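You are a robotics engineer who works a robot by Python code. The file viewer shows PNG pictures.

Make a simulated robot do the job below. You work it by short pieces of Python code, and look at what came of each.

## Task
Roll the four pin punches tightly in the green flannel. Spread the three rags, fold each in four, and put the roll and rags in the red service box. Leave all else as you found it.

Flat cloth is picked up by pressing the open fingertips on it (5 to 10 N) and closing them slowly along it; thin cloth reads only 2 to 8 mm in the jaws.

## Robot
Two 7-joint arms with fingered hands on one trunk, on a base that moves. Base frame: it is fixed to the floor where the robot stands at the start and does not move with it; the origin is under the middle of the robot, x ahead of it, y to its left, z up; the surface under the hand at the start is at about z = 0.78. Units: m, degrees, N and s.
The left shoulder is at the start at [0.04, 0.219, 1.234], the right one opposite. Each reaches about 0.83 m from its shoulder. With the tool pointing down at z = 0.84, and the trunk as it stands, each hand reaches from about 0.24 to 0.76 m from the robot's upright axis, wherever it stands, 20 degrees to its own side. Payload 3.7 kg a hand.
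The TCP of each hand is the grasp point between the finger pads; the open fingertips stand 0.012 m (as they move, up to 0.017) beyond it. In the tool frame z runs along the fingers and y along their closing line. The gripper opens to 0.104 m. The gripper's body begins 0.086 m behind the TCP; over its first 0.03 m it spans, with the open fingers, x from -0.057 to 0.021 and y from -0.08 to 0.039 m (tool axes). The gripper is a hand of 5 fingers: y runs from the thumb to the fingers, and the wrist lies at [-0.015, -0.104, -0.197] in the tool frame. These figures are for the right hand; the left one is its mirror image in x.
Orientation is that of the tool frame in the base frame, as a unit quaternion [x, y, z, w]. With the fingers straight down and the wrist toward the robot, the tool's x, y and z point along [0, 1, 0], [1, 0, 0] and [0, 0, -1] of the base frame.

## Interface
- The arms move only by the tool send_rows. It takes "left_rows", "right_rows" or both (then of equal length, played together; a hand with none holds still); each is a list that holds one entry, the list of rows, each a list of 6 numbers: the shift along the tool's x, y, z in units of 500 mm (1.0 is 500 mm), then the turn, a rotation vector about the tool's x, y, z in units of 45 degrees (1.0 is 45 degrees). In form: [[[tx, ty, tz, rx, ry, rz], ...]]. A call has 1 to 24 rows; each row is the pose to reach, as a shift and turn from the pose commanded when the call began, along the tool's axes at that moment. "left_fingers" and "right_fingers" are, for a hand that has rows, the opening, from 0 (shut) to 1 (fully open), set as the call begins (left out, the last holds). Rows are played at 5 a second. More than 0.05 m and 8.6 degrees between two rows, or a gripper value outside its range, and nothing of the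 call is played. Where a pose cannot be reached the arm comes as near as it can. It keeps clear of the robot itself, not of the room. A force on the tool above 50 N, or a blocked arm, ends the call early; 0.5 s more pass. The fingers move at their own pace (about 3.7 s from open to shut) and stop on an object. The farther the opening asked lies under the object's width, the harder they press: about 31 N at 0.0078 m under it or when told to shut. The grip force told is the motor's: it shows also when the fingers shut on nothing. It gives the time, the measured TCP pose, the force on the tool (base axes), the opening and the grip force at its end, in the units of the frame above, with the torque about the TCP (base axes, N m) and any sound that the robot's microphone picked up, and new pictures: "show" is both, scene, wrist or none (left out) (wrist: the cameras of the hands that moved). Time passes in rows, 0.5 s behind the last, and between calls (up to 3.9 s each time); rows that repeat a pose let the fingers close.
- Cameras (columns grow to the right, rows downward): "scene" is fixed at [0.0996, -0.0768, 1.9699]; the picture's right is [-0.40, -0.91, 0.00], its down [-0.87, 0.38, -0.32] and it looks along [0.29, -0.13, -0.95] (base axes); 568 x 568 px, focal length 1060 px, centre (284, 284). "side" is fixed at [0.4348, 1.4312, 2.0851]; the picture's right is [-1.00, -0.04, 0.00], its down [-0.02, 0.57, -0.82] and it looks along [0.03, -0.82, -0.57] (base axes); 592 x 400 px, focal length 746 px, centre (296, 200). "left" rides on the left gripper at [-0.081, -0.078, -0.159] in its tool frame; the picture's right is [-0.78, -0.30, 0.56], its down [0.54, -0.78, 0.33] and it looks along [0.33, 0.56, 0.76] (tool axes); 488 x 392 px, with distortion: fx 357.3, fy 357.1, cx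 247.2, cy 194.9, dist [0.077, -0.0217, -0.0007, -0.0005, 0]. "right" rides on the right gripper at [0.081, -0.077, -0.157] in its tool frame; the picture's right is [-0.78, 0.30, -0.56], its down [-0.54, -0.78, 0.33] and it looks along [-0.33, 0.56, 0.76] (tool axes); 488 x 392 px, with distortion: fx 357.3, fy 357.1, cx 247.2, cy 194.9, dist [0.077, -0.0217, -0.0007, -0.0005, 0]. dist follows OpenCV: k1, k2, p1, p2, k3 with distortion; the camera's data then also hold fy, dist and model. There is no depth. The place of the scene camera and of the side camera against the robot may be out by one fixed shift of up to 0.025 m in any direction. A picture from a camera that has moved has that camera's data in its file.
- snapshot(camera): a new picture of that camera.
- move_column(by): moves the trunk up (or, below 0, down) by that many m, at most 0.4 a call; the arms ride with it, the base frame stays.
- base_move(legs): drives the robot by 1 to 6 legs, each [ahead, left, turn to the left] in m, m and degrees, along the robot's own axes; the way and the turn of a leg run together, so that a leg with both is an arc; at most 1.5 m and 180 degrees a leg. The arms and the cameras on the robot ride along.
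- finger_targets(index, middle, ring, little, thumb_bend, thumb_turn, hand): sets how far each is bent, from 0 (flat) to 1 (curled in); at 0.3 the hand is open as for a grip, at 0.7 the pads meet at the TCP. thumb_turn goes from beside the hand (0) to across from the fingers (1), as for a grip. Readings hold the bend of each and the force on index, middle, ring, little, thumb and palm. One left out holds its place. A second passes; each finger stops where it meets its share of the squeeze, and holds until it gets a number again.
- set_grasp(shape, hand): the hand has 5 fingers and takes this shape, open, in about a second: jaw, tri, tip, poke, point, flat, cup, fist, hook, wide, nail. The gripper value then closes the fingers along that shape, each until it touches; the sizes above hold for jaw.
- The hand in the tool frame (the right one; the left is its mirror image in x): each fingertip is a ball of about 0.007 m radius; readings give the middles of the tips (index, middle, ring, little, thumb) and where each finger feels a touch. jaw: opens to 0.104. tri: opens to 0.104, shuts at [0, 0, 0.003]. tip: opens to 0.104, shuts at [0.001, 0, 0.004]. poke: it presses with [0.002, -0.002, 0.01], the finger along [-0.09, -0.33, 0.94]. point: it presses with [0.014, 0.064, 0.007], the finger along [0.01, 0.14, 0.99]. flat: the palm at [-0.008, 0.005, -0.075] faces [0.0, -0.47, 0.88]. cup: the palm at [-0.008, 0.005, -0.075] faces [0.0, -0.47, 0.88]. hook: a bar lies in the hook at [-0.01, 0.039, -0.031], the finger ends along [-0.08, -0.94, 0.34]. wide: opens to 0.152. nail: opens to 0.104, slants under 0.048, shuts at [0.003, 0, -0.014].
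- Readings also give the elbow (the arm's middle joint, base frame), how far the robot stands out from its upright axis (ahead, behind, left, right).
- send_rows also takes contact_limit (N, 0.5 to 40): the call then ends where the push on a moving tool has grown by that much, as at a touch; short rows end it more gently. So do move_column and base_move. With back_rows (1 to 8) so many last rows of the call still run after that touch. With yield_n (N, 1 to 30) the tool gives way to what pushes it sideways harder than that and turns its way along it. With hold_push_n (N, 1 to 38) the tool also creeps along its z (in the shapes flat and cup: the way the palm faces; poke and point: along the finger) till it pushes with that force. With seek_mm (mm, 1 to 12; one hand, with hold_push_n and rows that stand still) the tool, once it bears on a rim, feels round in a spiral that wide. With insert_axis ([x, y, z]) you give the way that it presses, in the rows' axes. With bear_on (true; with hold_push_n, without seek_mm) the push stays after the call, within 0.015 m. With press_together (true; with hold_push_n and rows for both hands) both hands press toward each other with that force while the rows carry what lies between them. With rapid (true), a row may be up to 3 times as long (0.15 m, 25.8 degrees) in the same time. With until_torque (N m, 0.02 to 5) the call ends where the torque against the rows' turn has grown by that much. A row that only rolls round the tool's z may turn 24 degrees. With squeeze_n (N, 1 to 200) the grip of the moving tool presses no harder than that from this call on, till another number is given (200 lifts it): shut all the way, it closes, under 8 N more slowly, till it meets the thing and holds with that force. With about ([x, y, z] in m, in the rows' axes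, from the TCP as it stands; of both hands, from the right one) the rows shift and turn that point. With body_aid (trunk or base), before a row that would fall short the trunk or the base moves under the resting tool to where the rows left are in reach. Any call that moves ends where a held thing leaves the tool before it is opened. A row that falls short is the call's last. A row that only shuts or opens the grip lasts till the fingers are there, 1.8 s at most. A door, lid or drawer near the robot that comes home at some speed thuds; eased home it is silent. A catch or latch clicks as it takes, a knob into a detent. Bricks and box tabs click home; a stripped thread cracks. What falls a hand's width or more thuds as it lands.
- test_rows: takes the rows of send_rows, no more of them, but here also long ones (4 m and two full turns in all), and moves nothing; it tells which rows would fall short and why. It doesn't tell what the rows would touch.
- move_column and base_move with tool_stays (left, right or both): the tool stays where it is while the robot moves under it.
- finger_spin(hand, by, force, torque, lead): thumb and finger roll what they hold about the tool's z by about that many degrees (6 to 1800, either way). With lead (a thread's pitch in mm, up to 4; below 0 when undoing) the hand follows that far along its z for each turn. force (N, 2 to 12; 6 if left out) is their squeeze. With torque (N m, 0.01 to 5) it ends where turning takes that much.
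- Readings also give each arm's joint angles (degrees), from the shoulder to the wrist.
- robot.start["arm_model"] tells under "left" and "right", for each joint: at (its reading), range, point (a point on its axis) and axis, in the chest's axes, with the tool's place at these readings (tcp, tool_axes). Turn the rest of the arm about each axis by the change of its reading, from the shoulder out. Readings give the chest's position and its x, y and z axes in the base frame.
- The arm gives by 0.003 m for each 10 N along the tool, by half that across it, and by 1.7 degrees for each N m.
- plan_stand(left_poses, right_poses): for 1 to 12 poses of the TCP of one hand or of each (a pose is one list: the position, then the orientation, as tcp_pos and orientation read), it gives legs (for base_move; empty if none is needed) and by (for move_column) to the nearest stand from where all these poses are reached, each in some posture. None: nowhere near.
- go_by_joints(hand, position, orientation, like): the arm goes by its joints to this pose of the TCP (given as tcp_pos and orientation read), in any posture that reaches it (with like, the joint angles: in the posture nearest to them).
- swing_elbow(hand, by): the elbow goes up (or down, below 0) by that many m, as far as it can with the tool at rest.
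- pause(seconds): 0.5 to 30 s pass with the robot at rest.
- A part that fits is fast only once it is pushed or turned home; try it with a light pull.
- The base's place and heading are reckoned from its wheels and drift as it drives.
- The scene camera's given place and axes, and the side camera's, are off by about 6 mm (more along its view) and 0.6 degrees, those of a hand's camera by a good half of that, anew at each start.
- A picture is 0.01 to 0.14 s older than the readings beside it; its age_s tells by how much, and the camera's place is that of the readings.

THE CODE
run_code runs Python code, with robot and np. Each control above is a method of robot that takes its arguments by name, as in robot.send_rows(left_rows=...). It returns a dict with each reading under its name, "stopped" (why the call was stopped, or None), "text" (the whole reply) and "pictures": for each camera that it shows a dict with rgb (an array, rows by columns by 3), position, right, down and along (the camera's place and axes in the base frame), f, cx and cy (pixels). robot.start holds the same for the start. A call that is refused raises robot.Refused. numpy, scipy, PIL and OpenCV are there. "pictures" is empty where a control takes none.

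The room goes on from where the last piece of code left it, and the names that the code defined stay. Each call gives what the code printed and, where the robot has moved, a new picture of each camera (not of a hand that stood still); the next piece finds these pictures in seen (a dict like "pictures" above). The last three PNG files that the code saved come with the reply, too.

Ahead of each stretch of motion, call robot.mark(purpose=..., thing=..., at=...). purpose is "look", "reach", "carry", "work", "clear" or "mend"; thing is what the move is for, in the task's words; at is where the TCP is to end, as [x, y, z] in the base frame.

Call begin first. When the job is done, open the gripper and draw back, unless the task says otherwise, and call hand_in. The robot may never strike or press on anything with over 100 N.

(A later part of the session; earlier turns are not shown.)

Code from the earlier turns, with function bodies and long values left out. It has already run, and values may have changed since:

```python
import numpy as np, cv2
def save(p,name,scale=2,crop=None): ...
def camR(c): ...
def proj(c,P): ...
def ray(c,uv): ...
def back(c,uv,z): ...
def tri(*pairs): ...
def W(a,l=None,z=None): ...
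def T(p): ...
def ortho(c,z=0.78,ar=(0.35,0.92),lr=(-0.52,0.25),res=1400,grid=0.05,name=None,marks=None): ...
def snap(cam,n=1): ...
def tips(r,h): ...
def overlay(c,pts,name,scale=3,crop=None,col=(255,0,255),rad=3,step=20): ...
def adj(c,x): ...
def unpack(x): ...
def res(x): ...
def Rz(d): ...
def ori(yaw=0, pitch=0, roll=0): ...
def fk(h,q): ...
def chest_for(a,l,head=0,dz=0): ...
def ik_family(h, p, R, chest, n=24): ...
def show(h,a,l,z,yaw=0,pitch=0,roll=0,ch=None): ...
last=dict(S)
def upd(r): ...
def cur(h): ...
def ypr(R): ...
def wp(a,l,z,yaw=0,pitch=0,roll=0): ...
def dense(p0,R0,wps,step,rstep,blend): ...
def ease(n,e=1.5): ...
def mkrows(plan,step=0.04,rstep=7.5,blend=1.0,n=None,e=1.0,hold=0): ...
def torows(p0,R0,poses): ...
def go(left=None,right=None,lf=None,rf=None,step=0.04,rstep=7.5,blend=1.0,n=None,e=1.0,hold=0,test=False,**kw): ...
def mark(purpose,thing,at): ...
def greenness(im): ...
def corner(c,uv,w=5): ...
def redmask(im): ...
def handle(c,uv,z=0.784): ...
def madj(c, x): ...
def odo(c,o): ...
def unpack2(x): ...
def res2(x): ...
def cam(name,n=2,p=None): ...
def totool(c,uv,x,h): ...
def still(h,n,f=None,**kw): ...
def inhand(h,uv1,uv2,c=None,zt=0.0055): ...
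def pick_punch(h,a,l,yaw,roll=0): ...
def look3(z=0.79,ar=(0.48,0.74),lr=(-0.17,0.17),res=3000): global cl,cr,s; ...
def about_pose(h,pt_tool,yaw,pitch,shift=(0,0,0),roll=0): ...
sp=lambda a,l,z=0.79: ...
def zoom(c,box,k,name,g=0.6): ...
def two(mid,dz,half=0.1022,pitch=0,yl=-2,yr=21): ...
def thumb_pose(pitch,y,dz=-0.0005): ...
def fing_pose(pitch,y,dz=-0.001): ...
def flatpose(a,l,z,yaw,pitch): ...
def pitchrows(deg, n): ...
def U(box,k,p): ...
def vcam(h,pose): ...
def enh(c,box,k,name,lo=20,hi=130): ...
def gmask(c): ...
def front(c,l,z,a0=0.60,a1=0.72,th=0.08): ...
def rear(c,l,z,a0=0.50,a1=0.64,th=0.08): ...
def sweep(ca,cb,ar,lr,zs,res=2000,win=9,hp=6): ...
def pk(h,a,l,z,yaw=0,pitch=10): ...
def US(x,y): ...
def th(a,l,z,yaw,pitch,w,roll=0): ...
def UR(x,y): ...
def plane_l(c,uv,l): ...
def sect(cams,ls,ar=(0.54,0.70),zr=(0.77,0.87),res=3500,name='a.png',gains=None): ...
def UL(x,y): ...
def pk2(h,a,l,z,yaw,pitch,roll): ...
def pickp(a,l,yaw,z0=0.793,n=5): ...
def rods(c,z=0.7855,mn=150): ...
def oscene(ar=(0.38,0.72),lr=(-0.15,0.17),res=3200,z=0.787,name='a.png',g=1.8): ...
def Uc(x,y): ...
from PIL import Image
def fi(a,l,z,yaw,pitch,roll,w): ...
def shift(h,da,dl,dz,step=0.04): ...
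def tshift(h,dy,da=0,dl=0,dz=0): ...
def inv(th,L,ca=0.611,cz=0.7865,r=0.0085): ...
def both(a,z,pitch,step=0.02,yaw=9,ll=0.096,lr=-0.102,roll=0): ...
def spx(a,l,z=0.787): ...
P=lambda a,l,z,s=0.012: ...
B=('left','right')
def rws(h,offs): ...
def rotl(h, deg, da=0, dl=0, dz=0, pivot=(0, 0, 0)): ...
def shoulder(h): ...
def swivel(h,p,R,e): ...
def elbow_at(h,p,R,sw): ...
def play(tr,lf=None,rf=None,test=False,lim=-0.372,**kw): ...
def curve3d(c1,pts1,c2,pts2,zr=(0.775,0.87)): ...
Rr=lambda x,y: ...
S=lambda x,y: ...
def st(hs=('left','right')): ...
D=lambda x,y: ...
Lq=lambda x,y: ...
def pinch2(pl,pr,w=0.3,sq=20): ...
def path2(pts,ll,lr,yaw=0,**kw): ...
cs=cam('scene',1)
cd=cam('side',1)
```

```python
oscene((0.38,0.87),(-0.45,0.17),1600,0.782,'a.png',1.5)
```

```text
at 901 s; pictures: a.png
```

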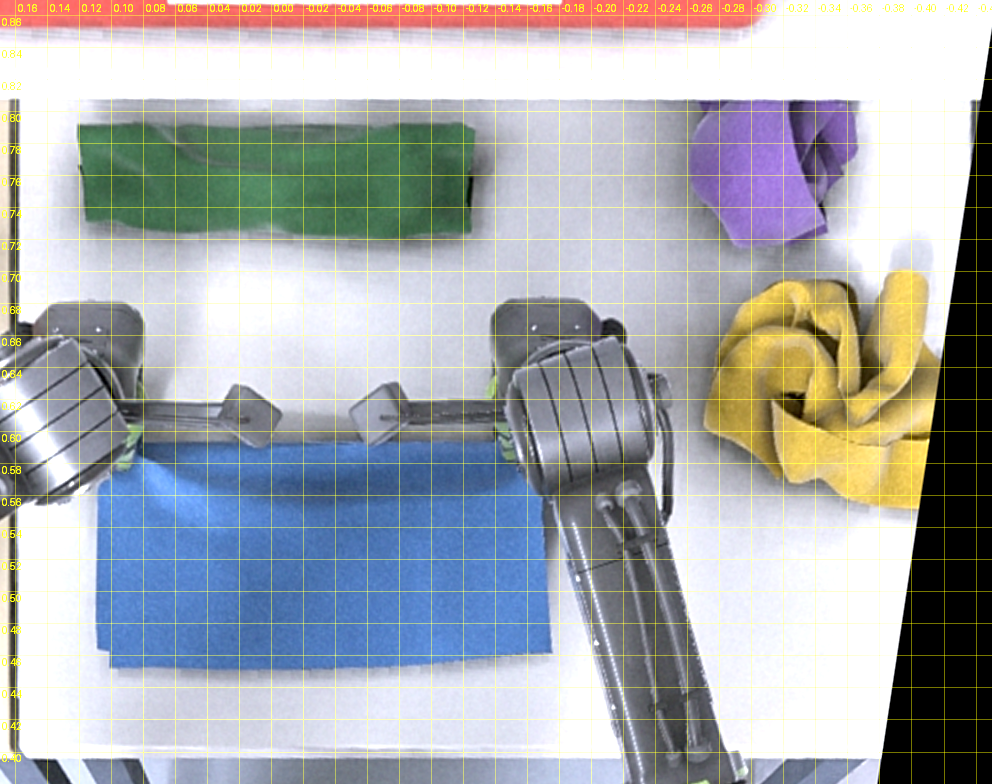

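```python
ch=chest_for(0.02,0.068,0,-0.003)
print(T(np.array(last['chest position'])))
show('right',0.53,-0.03,0.79,90,0,0,ch)
show('right',0.53,-0.03,0.79,75,0,0,ch)
show('right',0.48,-0.1,0.95,50,20,0,ch)
show('right',0.368,-0.27,0.925,0,42,0,ch)
show('right',0.368,-0.27,0.815,0,26,0,ch)
show('right',0.55,-0.27,0.8,0,0,0,ch)
show('left',0.53,-0.03,0.79,-90,0,0,ch)
print(swivel('right',*cur('right'),np.array(last['right_elbow'])),swivel('left',*cur('left'),np.array(last['left_elbow'])))
```

```text
[0.0231 0.0669 1.2305]
right (0.53, -0.03, 0.79, 90, 0, 0)
    0 [ 34.  -1.  -2.  62.  37. -93. -85.] [ 0.252 -0.144  0.979] [ 0.545 -0.134  0.987]
    15 [ 35.   6. -15.  62.  50. -88. -79.] [ 0.255 -0.18   0.983] [ 0.545 -0.134  0.987]
    30 [ 37.  13. -28.  62.  62. -81. -75.] [ 0.262 -0.213  0.995] [ 0.545 -0.134  0.987]
    45 [ 42.  19. -42.  62.  74. -74. -72.] [ 0.273 -0.242  1.015] [ 0.545 -0.134  0.987]
    60 [ 48.  24. -58.  62.  86. -66. -70.] [ 0.287 -0.264  1.041] [ 0.545 -0.134  0.987]
    75 [ 55.  27. -74.  62.  99. -58. -71.] [ 0.303 -0.277  1.071] [ 0.545 -0.134  0.987]
    90 [ 64.  28. -91.  62. 114. -50. -74.] [ 0.319 -0.281  1.103] [ 0.545 -0.134  0.987]
right (0.53, -0.03, 0.79, 75, 0, 0)
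    0 [ 28.  -1.  -2.  71.  35. -87. -71.] [ 0.225 -0.145  0.961] [ 0.517 -0.135  0.987]
    15 [ 29.   7. -14.  71.  46. -81. -64.] [ 0.229 -0.186  0.966] [ 0.517 -0.135  0.987]
    30 [ 32.  15. -27.  71.  57. -74. -58.] [ 0.238 -0.225  0.98 ] [ 0.517 -0.135  0.987]
    45 [ 37.  22. -41.  71.  68. -66. -54.] [ 0.251 -0.258  1.002] [ 0.517 -0.135  0.987]
    60 [ 44.  28. -57.  71.  78. -58. -51.] [ 0.268 -0.283  1.032] [ 0.517 -0.135  0.987]
    75 [ 53.  31. -73.  71.  90. -49. -50.] [ 0.287 -0.298  1.066] [ 0.517 -0.135  0.987]
    90 [ 62.  32. -91.  71. 102. -40. -51.] [ 0.307 -0.303  1.103] [ 0.517 -0.135  0.987]
right (0.48, -0.1, 0.95, 50, 20, 0)
    0 [ 14.   4.  14. 115.  50. -94. -45.] [ 0.154 -0.175  0.929] [ 0.385 -0.236  1.1  ]
    15 [ 12.  16.   6. 115.  57. -84. -37.] [ 0.141 -0.237  0.937] [ 0.385 -0.236  1.1  ]
    30 [ 11.  28.  -3. 115.  63. -72. -30.] [ 0.134 -0.297  0.96 ] [ 0.385 -0.236  1.1  ]
    45 [ 13.  40. -13. 115.  68. -60. -24.] [ 0.135 -0.35   0.996] [ 0.385 -0.237  1.1  ]
    60 [ 19.  51. -25. 115.  72. -48. -18.] [ 0.143 -0.392  1.044] [ 0.385 -0.237  1.1  ]
    75 [ 31.  61. -45. 115.  75. -36. -13.] [ 0.157 -0.422  1.099] [ 0.385 -0.237  1.1  ]
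    90 [ 56.  67. -76. 115.  76. -23.  -6.] [ 0.178 -0.436  1.158] [ 0.385 -0.237  1.1  ]
right (0.368, -0.27, 0.925, 0, 42, 0)
    0 [-16. -20.  51. 132.  66. -60. -63.] [-0.011 -0.054  0.937] [ 0.158 -0.285  1.002]
    15 [-26. -11.  41. 132.  67. -47. -56.] [-0.063 -0.101  0.942] [ 0.158 -0.285  1.002]
    30 [-34.  -1.  33. 132.  65. -34. -47.] [-0.102 -0.157  0.958] [ 0.158 -0.285  1.002]
    45 [-40.  11.  26. 132.  57. -21. -33.] [-0.127 -0.218  0.983] [ 0.158 -0.285  1.002]
    60 [-46.  23.  21. 132.  26. -12.   5.] [-0.135 -0.28   1.016] [ 0.158 -0.285  1.002]
    75 [-51.  35.  16. 132. -37. -13.  74.] [-0.125 -0.338  1.054] [ 0.158 -0.285  1.002]
    90 [-55.  48.  12. 132. -60. -24. 104.] [-0.099 -0.389  1.096] [ 0.158 -0.285  1.002]
right (0.368, -0.27, 0.815, 0, 26, 0)
    0 [-17. -17.  44. 120.  51. -56. -60.] [-0.014 -0.073  0.932] [ 0.188 -0.285  0.947]
    15 [-25.  -7.  34. 120.  51. -46. -49.] [-0.057 -0.123  0.937] [ 0.188 -0.285  0.947]
    30 [-31.   4.  25. 120.  47. -35. -36.] [-0.086 -0.18   0.951] [ 0.188 -0.285  0.946]
    45 [-36.  15.  18. 120.  37. -26. -16.] [-0.101 -0.241  0.973] [ 0.188 -0.285  0.946]
    60 [-39.  28.  11. 120.  16. -20.  14.] [-0.1   -0.3    1.002] [ 0.188 -0.285  0.946]
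    75 [-41.  40.   4. 120. -15. -20.  54.] [-0.083 -0.355  1.035] [ 0.188 -0.285  0.946]
    90 [-41.  52.  -5. 120. -37. -26.  85.] [-0.052 -0.401  1.071] [ 0.188 -0.285  0.947]
right (0.55, -0.27, 0.8, 0, 0, 0)
    0 [ 18.   6.  18.  87.  12. -71. -20.] [ 0.174 -0.19   0.938] [ 0.446 -0.285  0.997]
    15 [ 16.  16.   7.  87.  19. -68.  -9.] [ 0.161 -0.239  0.944] [ 0.446 -0.285  0.997]
    30 [ 15.  26.  -4.  87.  25. -64.   2.] [ 0.154 -0.286  0.961] [ 0.446 -0.285  0.997]
    45 [ 17.  35. -16.  87.  30. -59.  13.] [ 0.156 -0.329  0.987] [ 0.446 -0.285  0.997]
    60 [ 22.  44. -31.  87.  35. -53.  24.] [ 0.164 -0.365  1.022] [ 0.446 -0.285  0.997]
    75 [ 32.  52. -49.  87.  38. -47.  35.] [ 0.18  -0.391  1.063] [ 0.446 -0.285  0.997]
    90 [ 47.  57. -72.  87.  40. -40.  47.] [ 0.201 -0.405  1.107] [ 0.446 -0.285  0.997]
left (0.53, -0.03, 0.79, -90, 0, 0)
    0 [ 42. -17. -17.  42.  35. -74. -72.] [0.278 0.192 1.021] [0.545 0.074 0.987]
    15 [ 45. -12. -31.  42.  48. -70. -68.] [0.289 0.213 1.024] [0.545 0.074 0.987]
    30 [ 48.  -8. -44.  42.  60. -65. -64.] [0.301 0.231 1.032] [0.545 0.074 0.987]
    45 [ 52.  -4. -58.  42.  73. -60. -62.] [0.314 0.246 1.046] [0.545 0.074 0.987]
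    60 [ 57.  -2. -72.  42.  86. -55. -61.] [0.327 0.256 1.063] [0.545 0.074 0.987]
    75 [ 62.  -1. -86.  42. 100. -49. -61.] [0.339 0.261 1.082] [0.545 0.074 0.987]
    90 [  67.   -2. -100.   42.  116.  -44.  -63.] [0.349 0.26  1.104] [0.545 0.074 0.987]
30.267892538054472 64.73148981322997
at 901 s; pictures: none, as the robot has not moved
```

```python
mark('clear','blue rag',[0.585,-0.16,0.87])
still(B,3,0.25)
go(left=[wp(0.592,0.098,0.825,0,-6,0)+(0.015,),wp(0.57,0.14,0.89,0,8,0),wp(0.51,0.18,0.95,0,28,0)],
   right=[wp(0.592,-0.153,0.82,0,-6,0)+(0.015,),wp(0.58,-0.16,0.86,15,0,0),wp(0.56,-0.15,0.88,45,0,0)],lf=0.3,rf=0.3,step=0.035)
st()
cs=cam('scene',2);cd=cam('side',2)
oscene((0.38,0.70),(-0.25,0.17),2400,0.782,'a.png',1.5)
zoom(cd,(230,100,430,260),5,'b.png',1.5)
```

```text
left tcp [0.5096 0.1808 0.9499] ypr [-0.4 28.   0. ] F [ 0.3  0.1 -0.4] w 0.0307 gf 0.2 ff [0.0, 0.0, 0.1, 0.0, 0.0, 0.1] elbow [0.249 0.481 1.069] q [49.4, 40.8, -78.2, 124.6, -7.9, -81.2, 81.7]
right tcp [ 0.5604 -0.1495  0.8805] ypr [44.5 -0.2 -0.3] F [0.4 0.3 0. ] w 0.0315 gf 0.0 ff [0.0, 0.1, 0.1, 0.0, 0.1, 0.0] elbow [ 0.221 -0.314  1.009] q [31.5, 32.7, -22.4, 88.7, 55.9, -73.2, -25.3]
   t 904.6 stopped None
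at 905 s; pictures: scene, right, left, side, a.png, b.png
```

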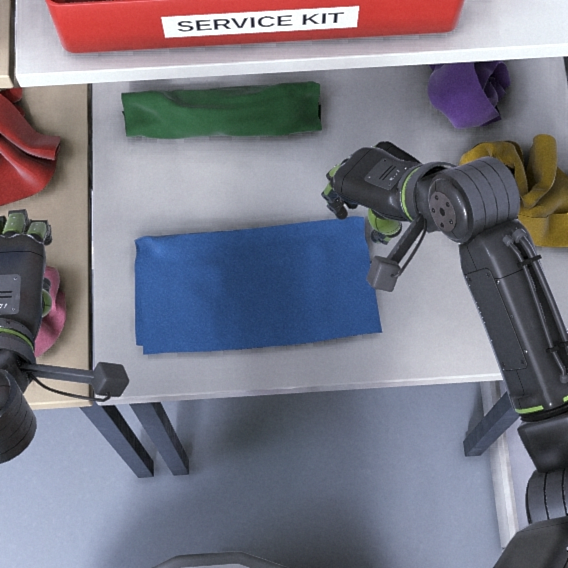

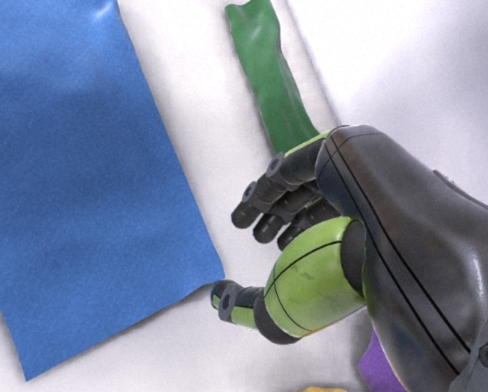

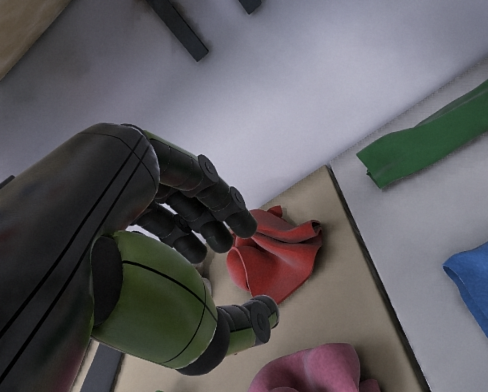

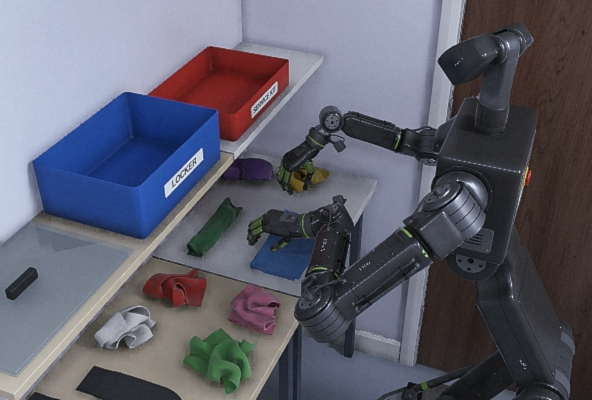

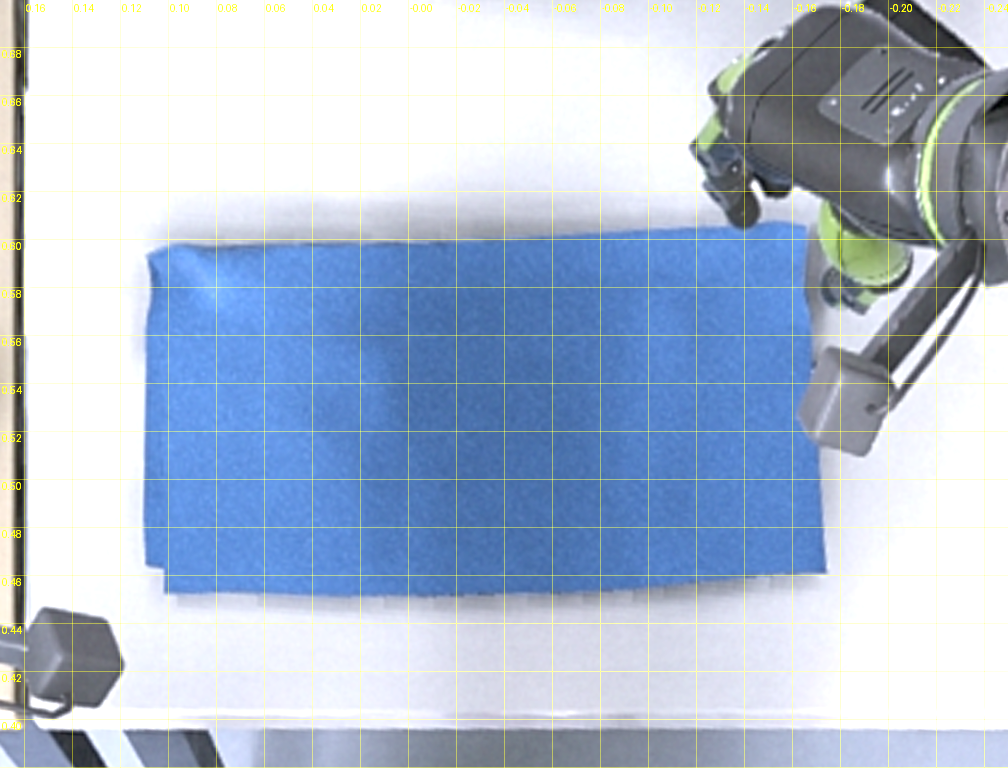

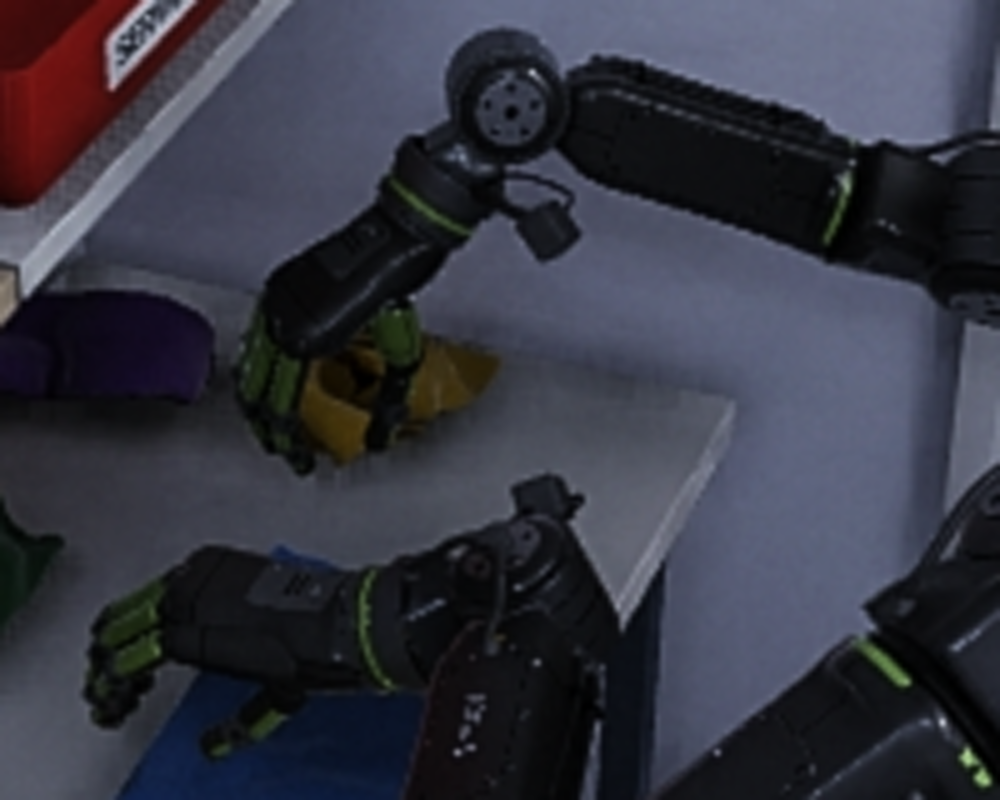

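```python
def pinch1(h,a,l,yaw,w=0.33,sq=20,via=[],push=6):
    z0=0.799 if h=='left' else 0.795
    go(**{h:via+[wp(a,l,z0+0.032,yaw,0,0),wp(a,l,z0,yaw,0,0)+(0.012,)],h[0]+'f':w},step=0.035)
    still(h,5,None,hold_push_n=push);st(h)
    still(h,9,0.0,hold_push_n=push,squeeze_n=sq);st(h)
mark('reach','blue rag',[0.523,-0.031,0.79])
pinch1('right',0.523,-0.031,92,0.34,via=[wp(0.53,-0.06,0.86,82,0,0)])
cs=cam('scene',1);cr=cam('right',1)
oscene((0.38,0.70),(-0.25,0.17),2000,0.782,'a.png',1.5)
```

```text
right tcp [ 0.5229 -0.0305  0.7893] ypr [92.4 -0.   0.1] F [-1.1  0.   6.8] w 0.0356 gf 0.1 ff [0.0, 0.0, 0.1, 0.1, 0.0, 0.1] elbow [ 0.266 -0.237  1.003] q [38.9, 18.4, -36.8, 64.6, 70.1, -78.0, -73.3]
   t 909.2 stopped None
right tcp [ 0.5238 -0.0306  0.7897] ypr [92.4  0.2 -0.1] F [ 0.9 -0.7  6.2] w 0.0 gf 20.0 ff [0.0, 0.0, 0.0, 0.0, 0.1, 0.0] elbow [ 0.266 -0.237  1.003] q [38.8, 18.4, -36.6, 64.6, 70.3, -78.0, -73.5]
   t 912.8 stopped None
at 913 s; pictures: scene, right, side, a.png
```

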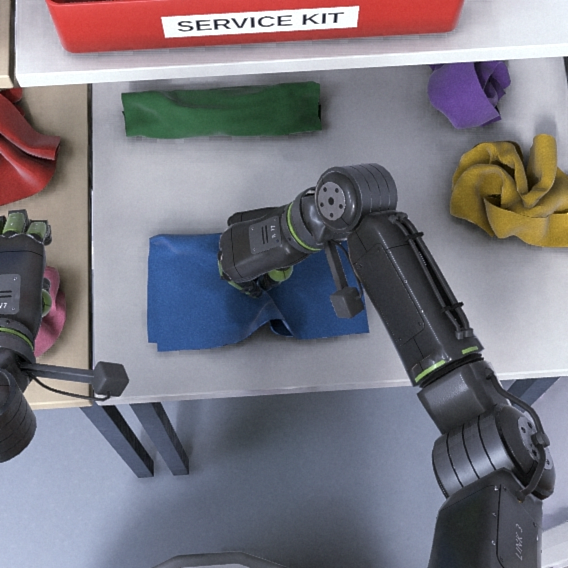

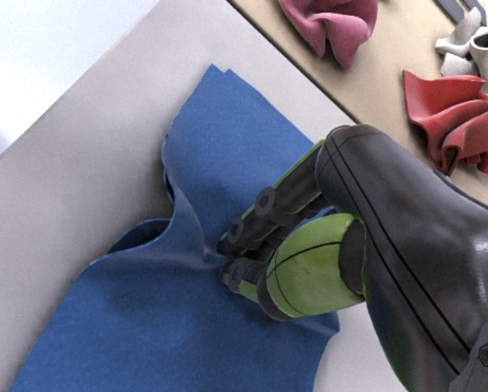

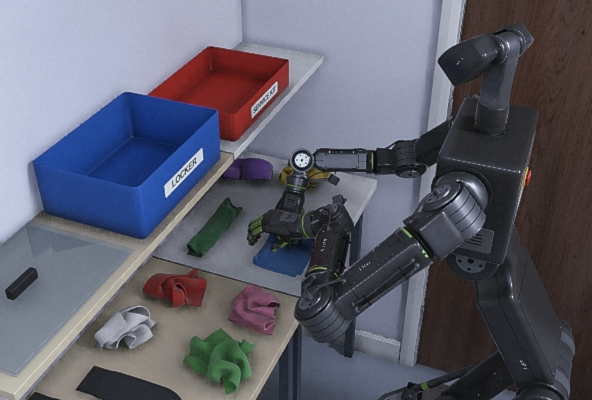

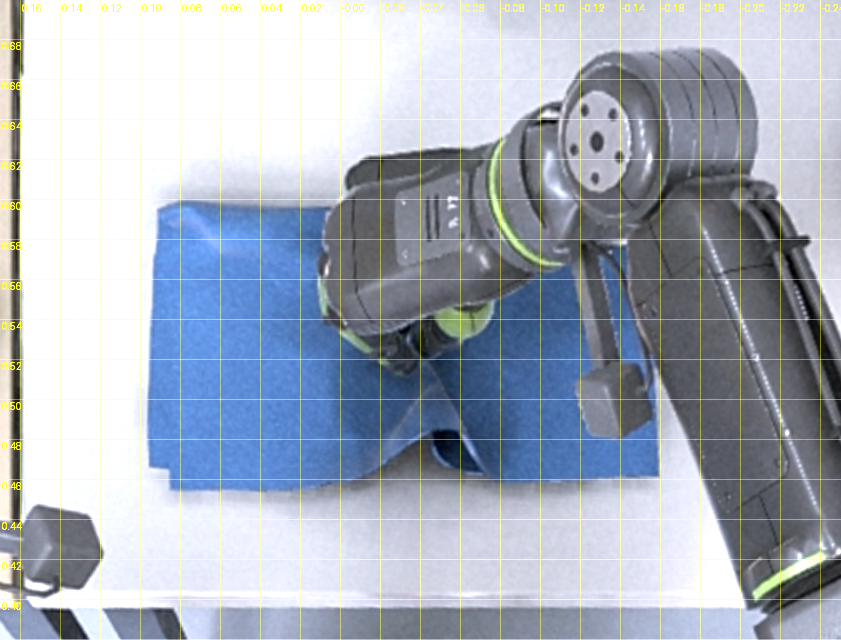

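```python
mark('work','blue rag',[0.523,-0.031,0.87])
go(right=[wp(0.523,-0.031,0.87,92,0,0)],step=0.016)
st('right')
cs=cam('scene',1);cr=cam('right',1);cd=cam('side',2);cl=cam('left',1)
zoom(cd,(230,180,350,300),7,'b.png',2.2)
```

```text
right tcp [ 0.5223 -0.0311  0.8677] ypr [91.8  0.3  0.2] F [0.3 0.2 0.2] w 0.0 gf 19.9 ff [0.1, 0.0, 0.1, 0.0, 0.0, 0.1] elbow [ 0.274 -0.255  1.018] q [41.8, 21.6, -34.8, 76.4, 71.8, -85.6, -62.7]
   t 914.7 stopped None
at 915 s; pictures: scene, right, side, b.png
```

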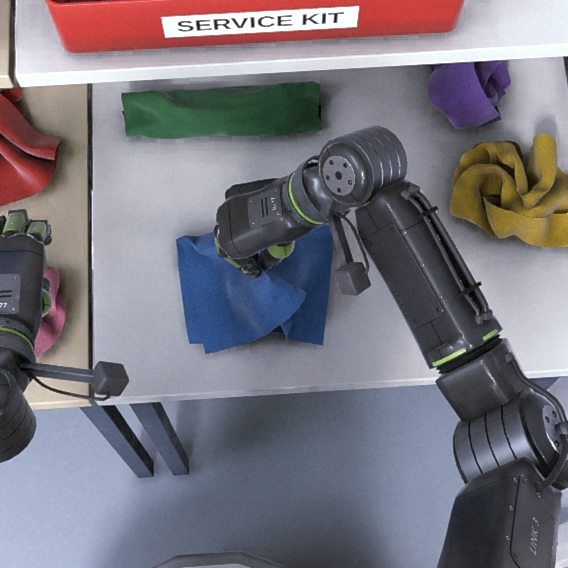

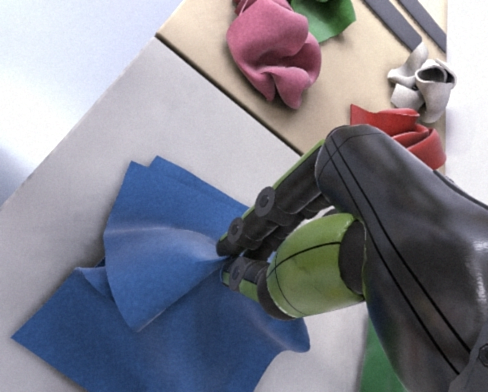

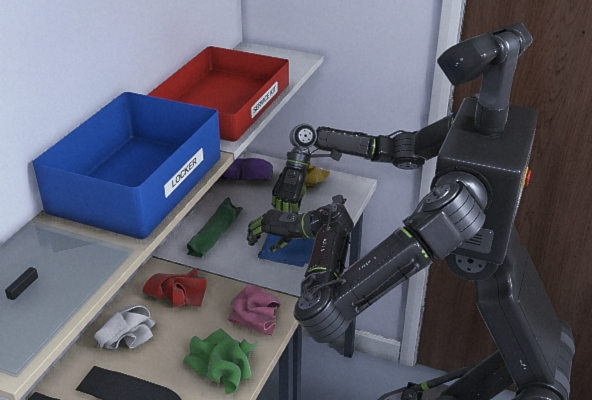

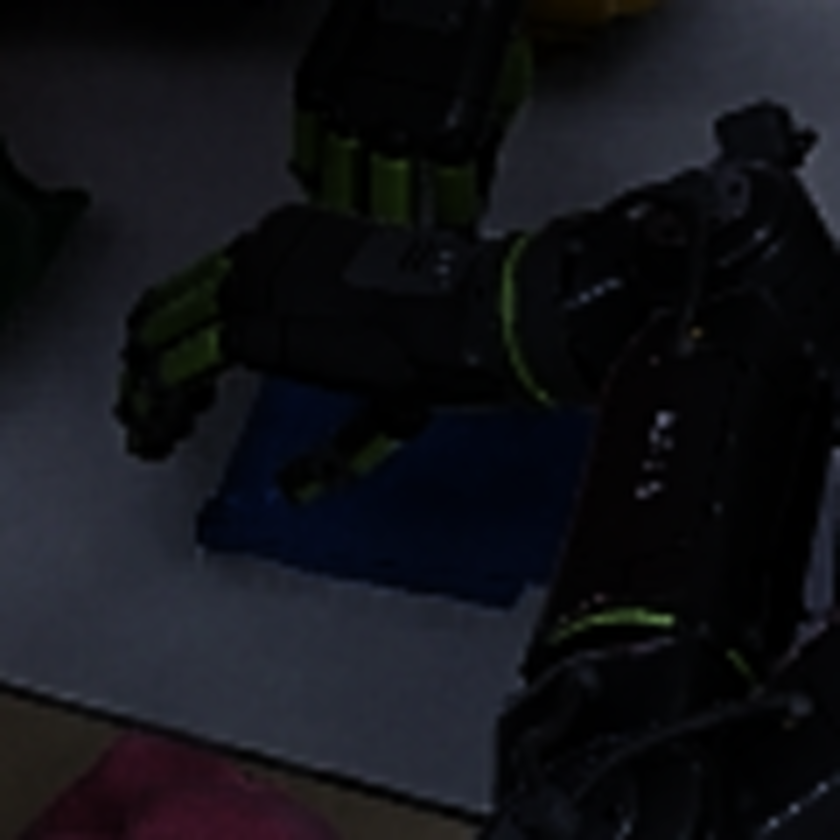

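```python
cs=cam('scene',3);cr=cam('right',3);cl=cam('left',3)
enh(cs,(160,200,350,370),5,'a.png',0,160)
enh(cr,(0,130,330,392),3,'b.png',0,220)
enh(cl,(300,150,488,392),3,'c.png',0,200)
```

```text
at 915 s; pictures: a.png, b.png, c.png
```

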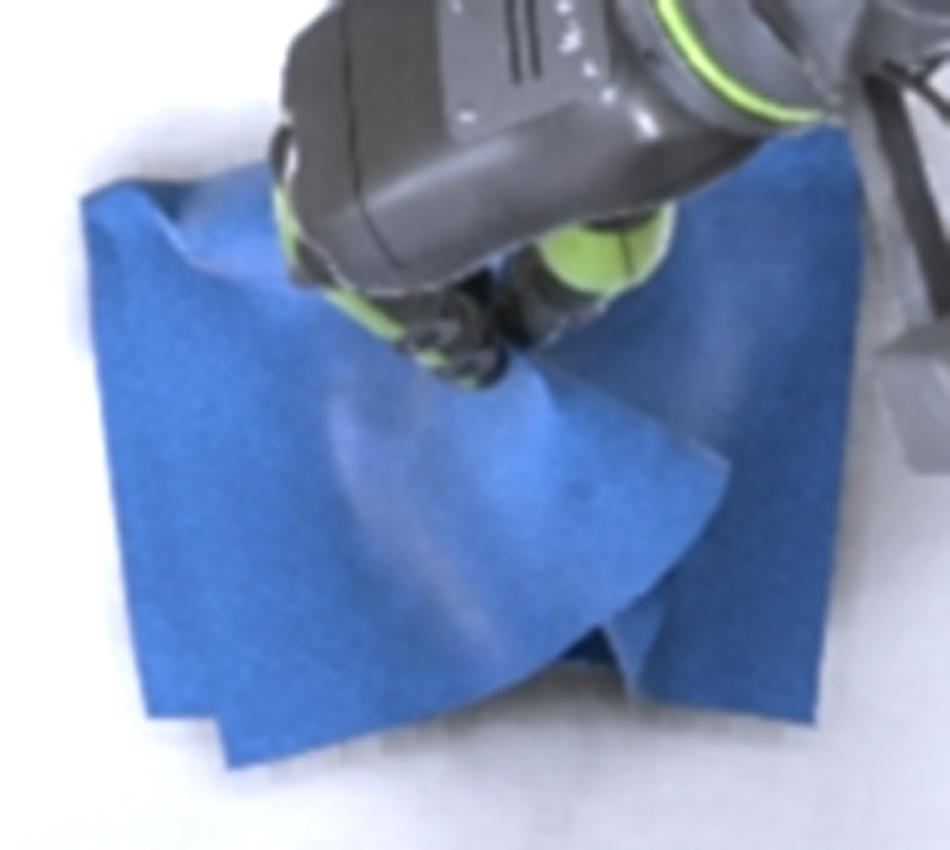

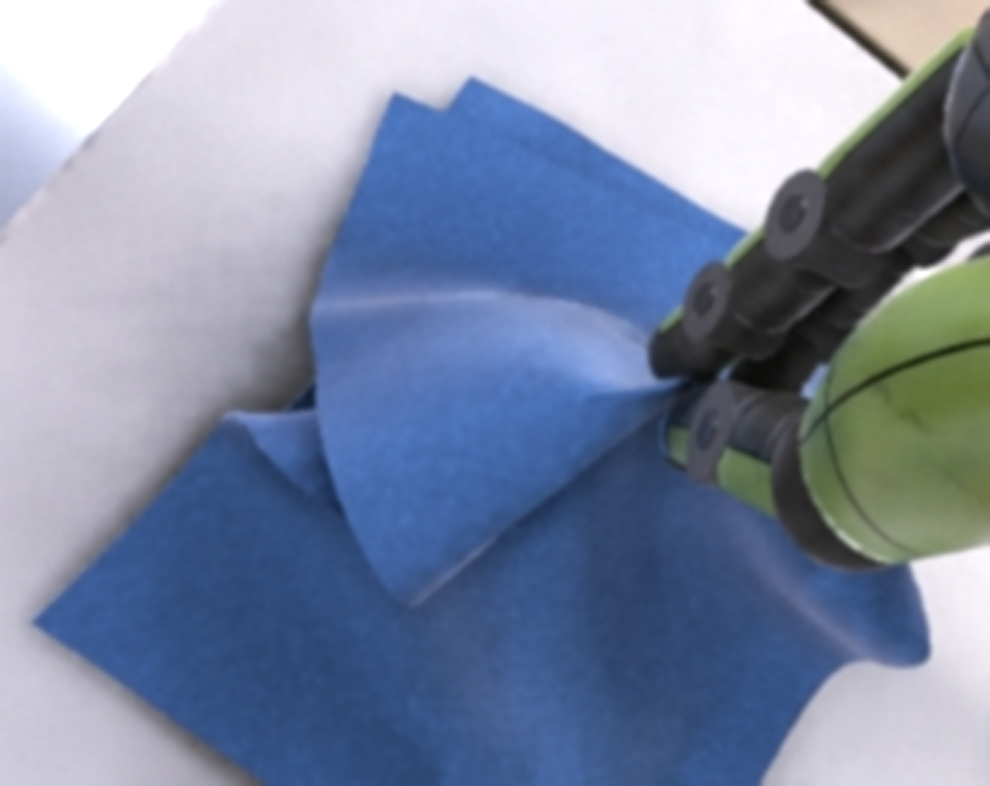

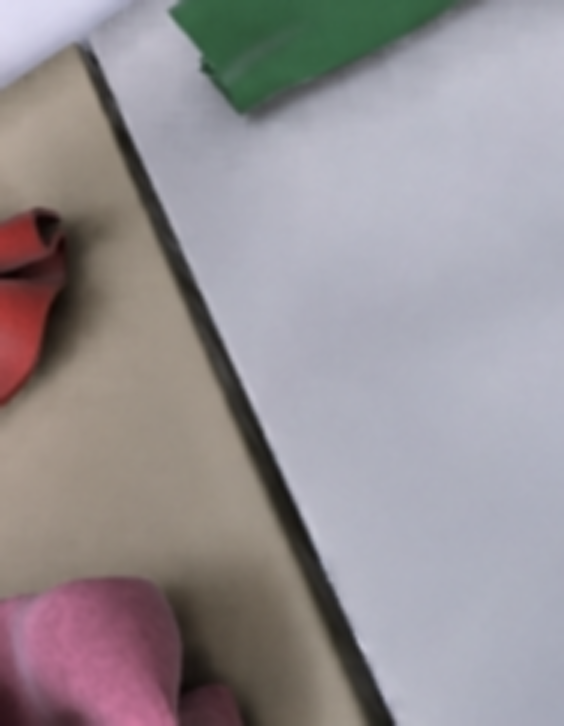

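```python
mark('work','blue rag',[0.43,-0.2,0.965])
path=[wp(0.52,-0.033,0.93,90,0,0),wp(0.50,-0.06,0.962,70,6,0),wp(0.46,-0.14,0.965,30,14,0),wp(0.43,-0.2,0.965,0,18,0)]
go(right=path,step=0.03,test=True)
```

```text
swivel 40 elbow l min -0.362
['every row is in reach', 'right fingertips at the last pose, as now bent (base frame): [[0.339, -0.329, 0.961], [0.333, -0.346, 0.962], [0.324, -0.362, 0.965], [0.317, -0.376, 0.977], [0.325, -0.334, 0.959]]']
at 915 s; pictures: scene, side
```

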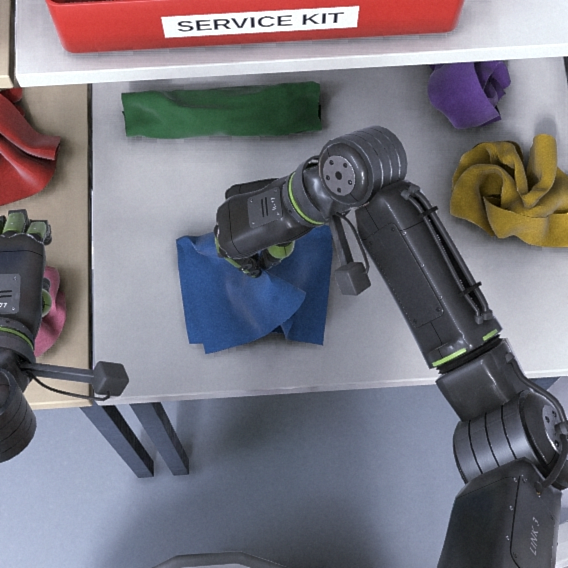

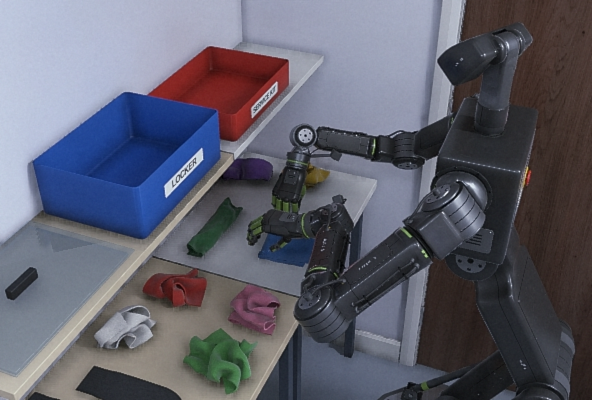

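```python
path=[wp(0.52,-0.033,0.93,90,0,0),wp(0.505,-0.045,0.962,65,6,0),wp(0.48,-0.08,0.965,20,14,0),wp(0.46,-0.11,0.965,0,16,0)]
go(right=path,step=0.03)
st('right');print(swivel('right',*cur('right'),np.array(last['right_elbow'])))
cs=cam('scene',2);cr=cam('right',2);cl=cam('left',2);cd=cam('side',2)
enh(cd,(250,150,370,290),6,'a.png',0,140)
```

```text
right tcp [ 0.4589 -0.1099  0.9653] ypr [-0.  16.1 -0.4] F [0.3 0.3 0.2] w 0.0 gf 20.1 ff [0.0, 0.0, 0.0, 0.0, 0.0, 0.0] elbow [ 0.127 -0.272  0.944] q [9.0, 23.6, -19.7, 136.7, 1.3, -88.3, 30.4]
   t 918.4 stopped None
28.013291023871297
at 919 s; pictures: scene, right, side, a.png
```

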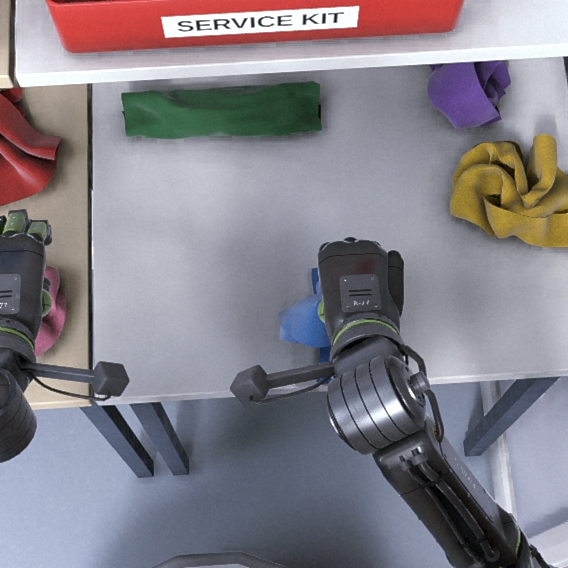

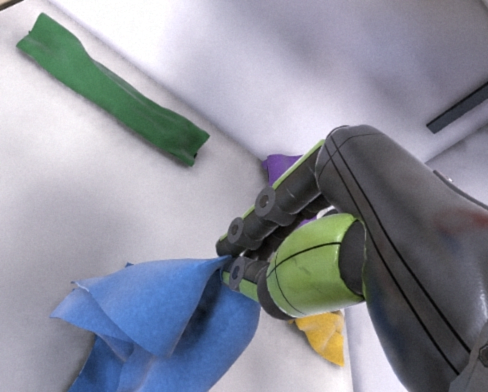

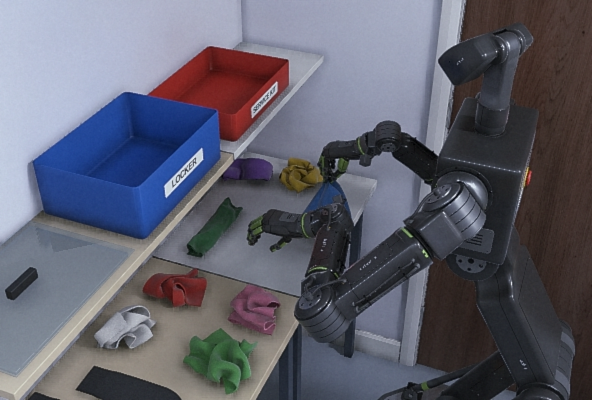

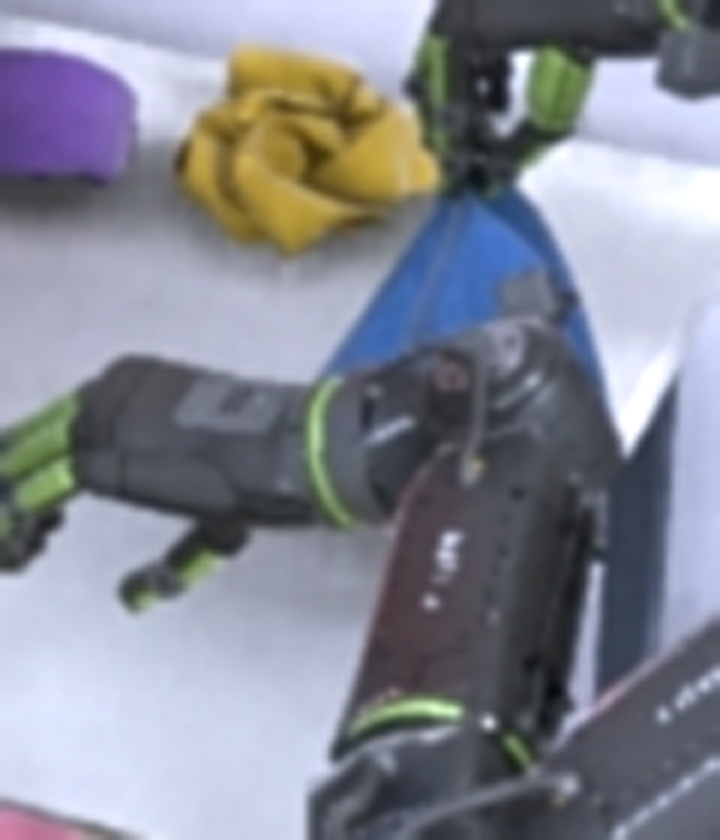

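```python
cr=cam('right',3);cs=cam('scene',3)
enh(cr,(30,220,290,392),4,'a.png',0,230)
enh(cs,(250,230,420,400),5,'b.png',0,170)
cl=cam('left',2);Image.fromarray(cl['rgb']).save('c.png')
```

```text
at 919 s; pictures: a.png, b.png, c.png
```

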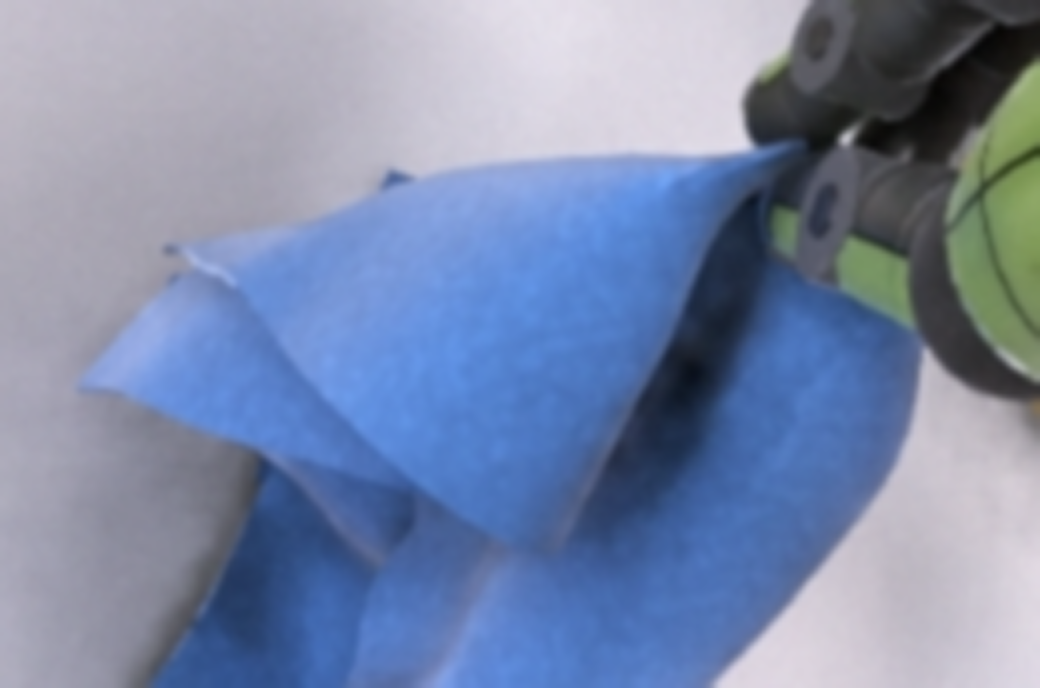

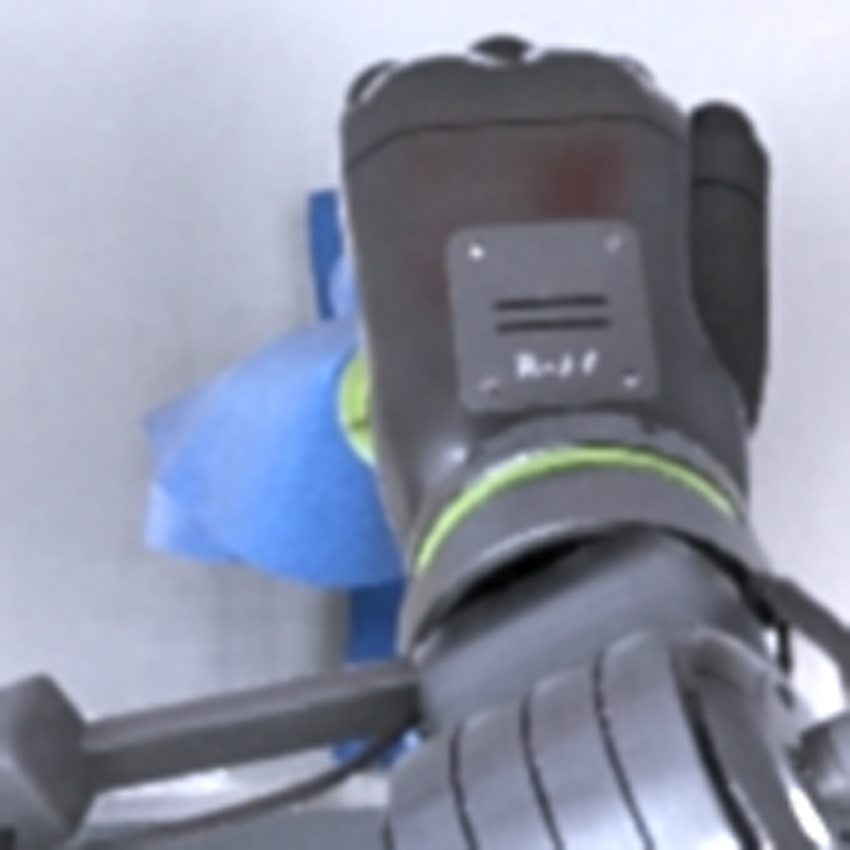

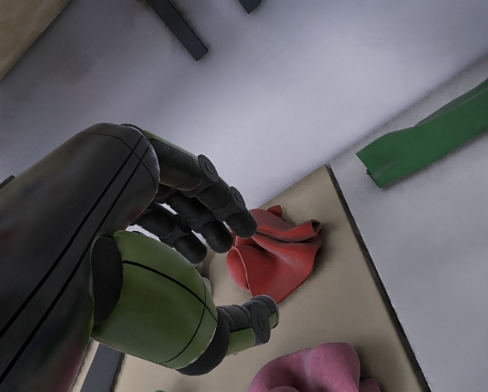

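```python
mark('mend','blue rag',[0.56,-0.09,0.80])
go(right=[wp(0.53,-0.095,0.965,0,6,0),wp(0.56,-0.09,0.95,0,0,0),wp(0.56,-0.09,0.875,0,0,0)+(0.018,)],step=0.025)
st('right')
cs=cam('scene',2);cr=cam('right',2);cd=cam('side',2)
enh(cd,(230,150,370,290),6,'a.png',0,140)
```

```text
right tcp [ 0.5608 -0.0886  0.8747] ypr [ 0.2 -0.2 -0. ] F [0.3 0.4 0.4] w 0.0 gf 20.3 ff [0.1, 0.0, 0.0, 0.0, 0.1, 0.1] elbow [ 0.212 -0.223  0.959] q [25.3, 14.8, -22.7, 99.5, 8.7, -82.9, 24.7]
   t 921.5 stopped None
at 921 s; pictures: scene, right, side, a.png
```

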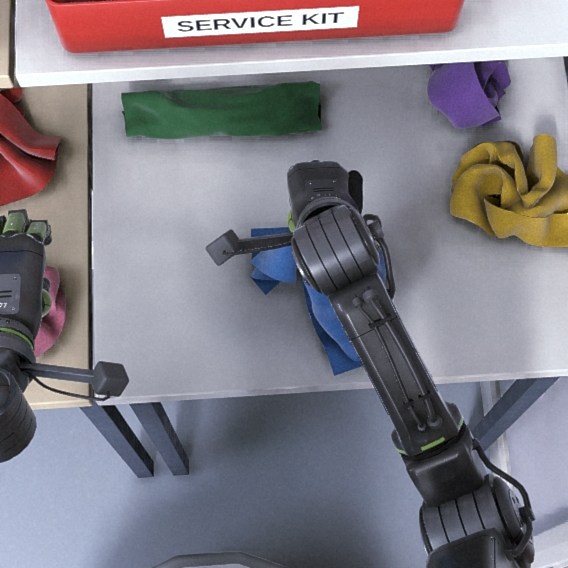

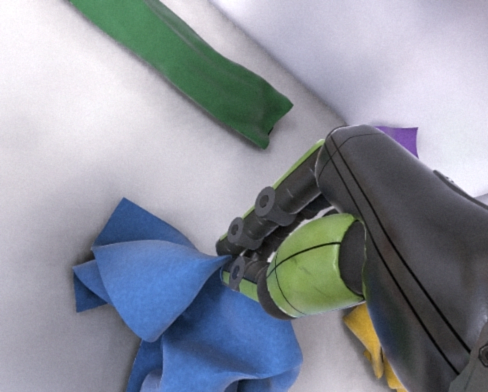

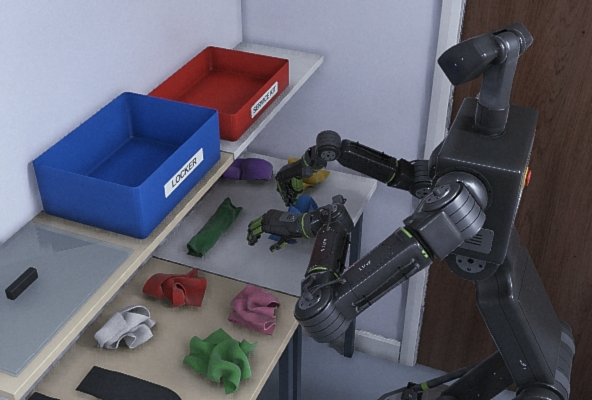

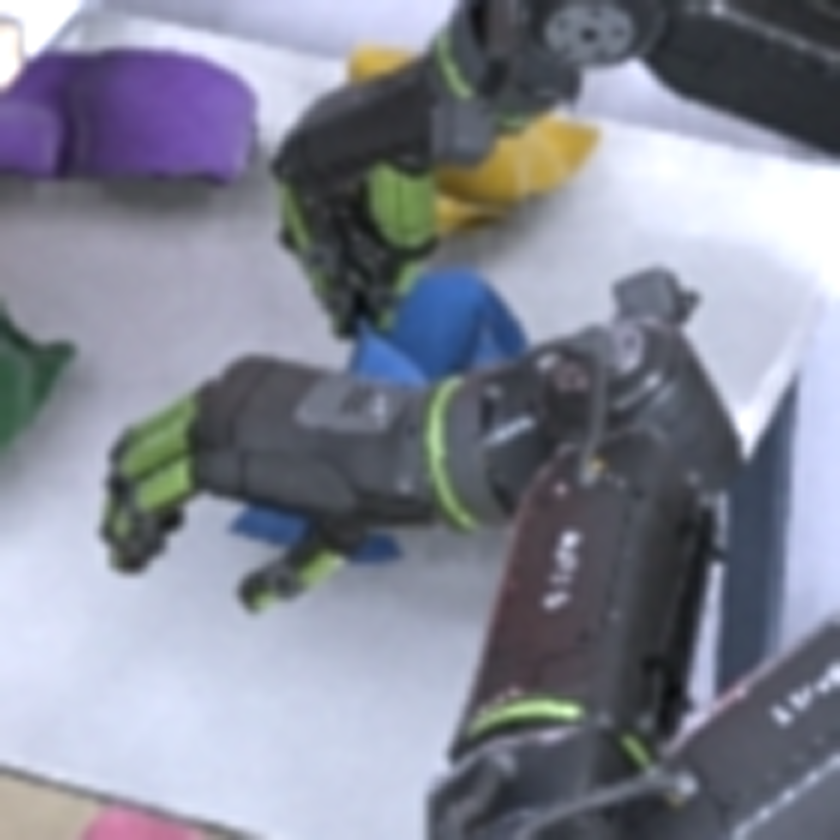

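```python
cr=cam('right',3);cs=cam('scene',3)
enh(cr,(50,170,330,392),4,'a.png',0,230)
enh(cs,(230,200,420,400),5,'b.png',0,170)
for uv in [(124,198),(93,248),(73,267),(75,312),(148,342),(141,343)]:
    print(uv,T(back(cr,uv,0.782)).round(3))
for uv in [(252,229),(334,374),(364,364),(266,294),(252,281)]:
    print(uv,T(back(cs,uv,0.782)).round(3))
```

```text
(124, 198) [ 0.597 -0.03   0.782]
(93, 248) [ 0.555 -0.03   0.782]
(73, 267) [ 0.538 -0.026  0.782]
(75, 312) [ 0.515 -0.041  0.782]
(148, 342) [ 0.516 -0.092  0.782]
(141, 343) [ 0.514 -0.088  0.782]
(252, 229) [ 0.599 -0.032  0.782]
(334, 374) [ 0.415 -0.115  0.782]
(364, 364) [ 0.425 -0.15   0.782]
(266, 294) [ 0.516 -0.044  0.782]
(252, 281) [ 0.533 -0.028  0.782]
at 921 s; pictures: a.png, b.png
```

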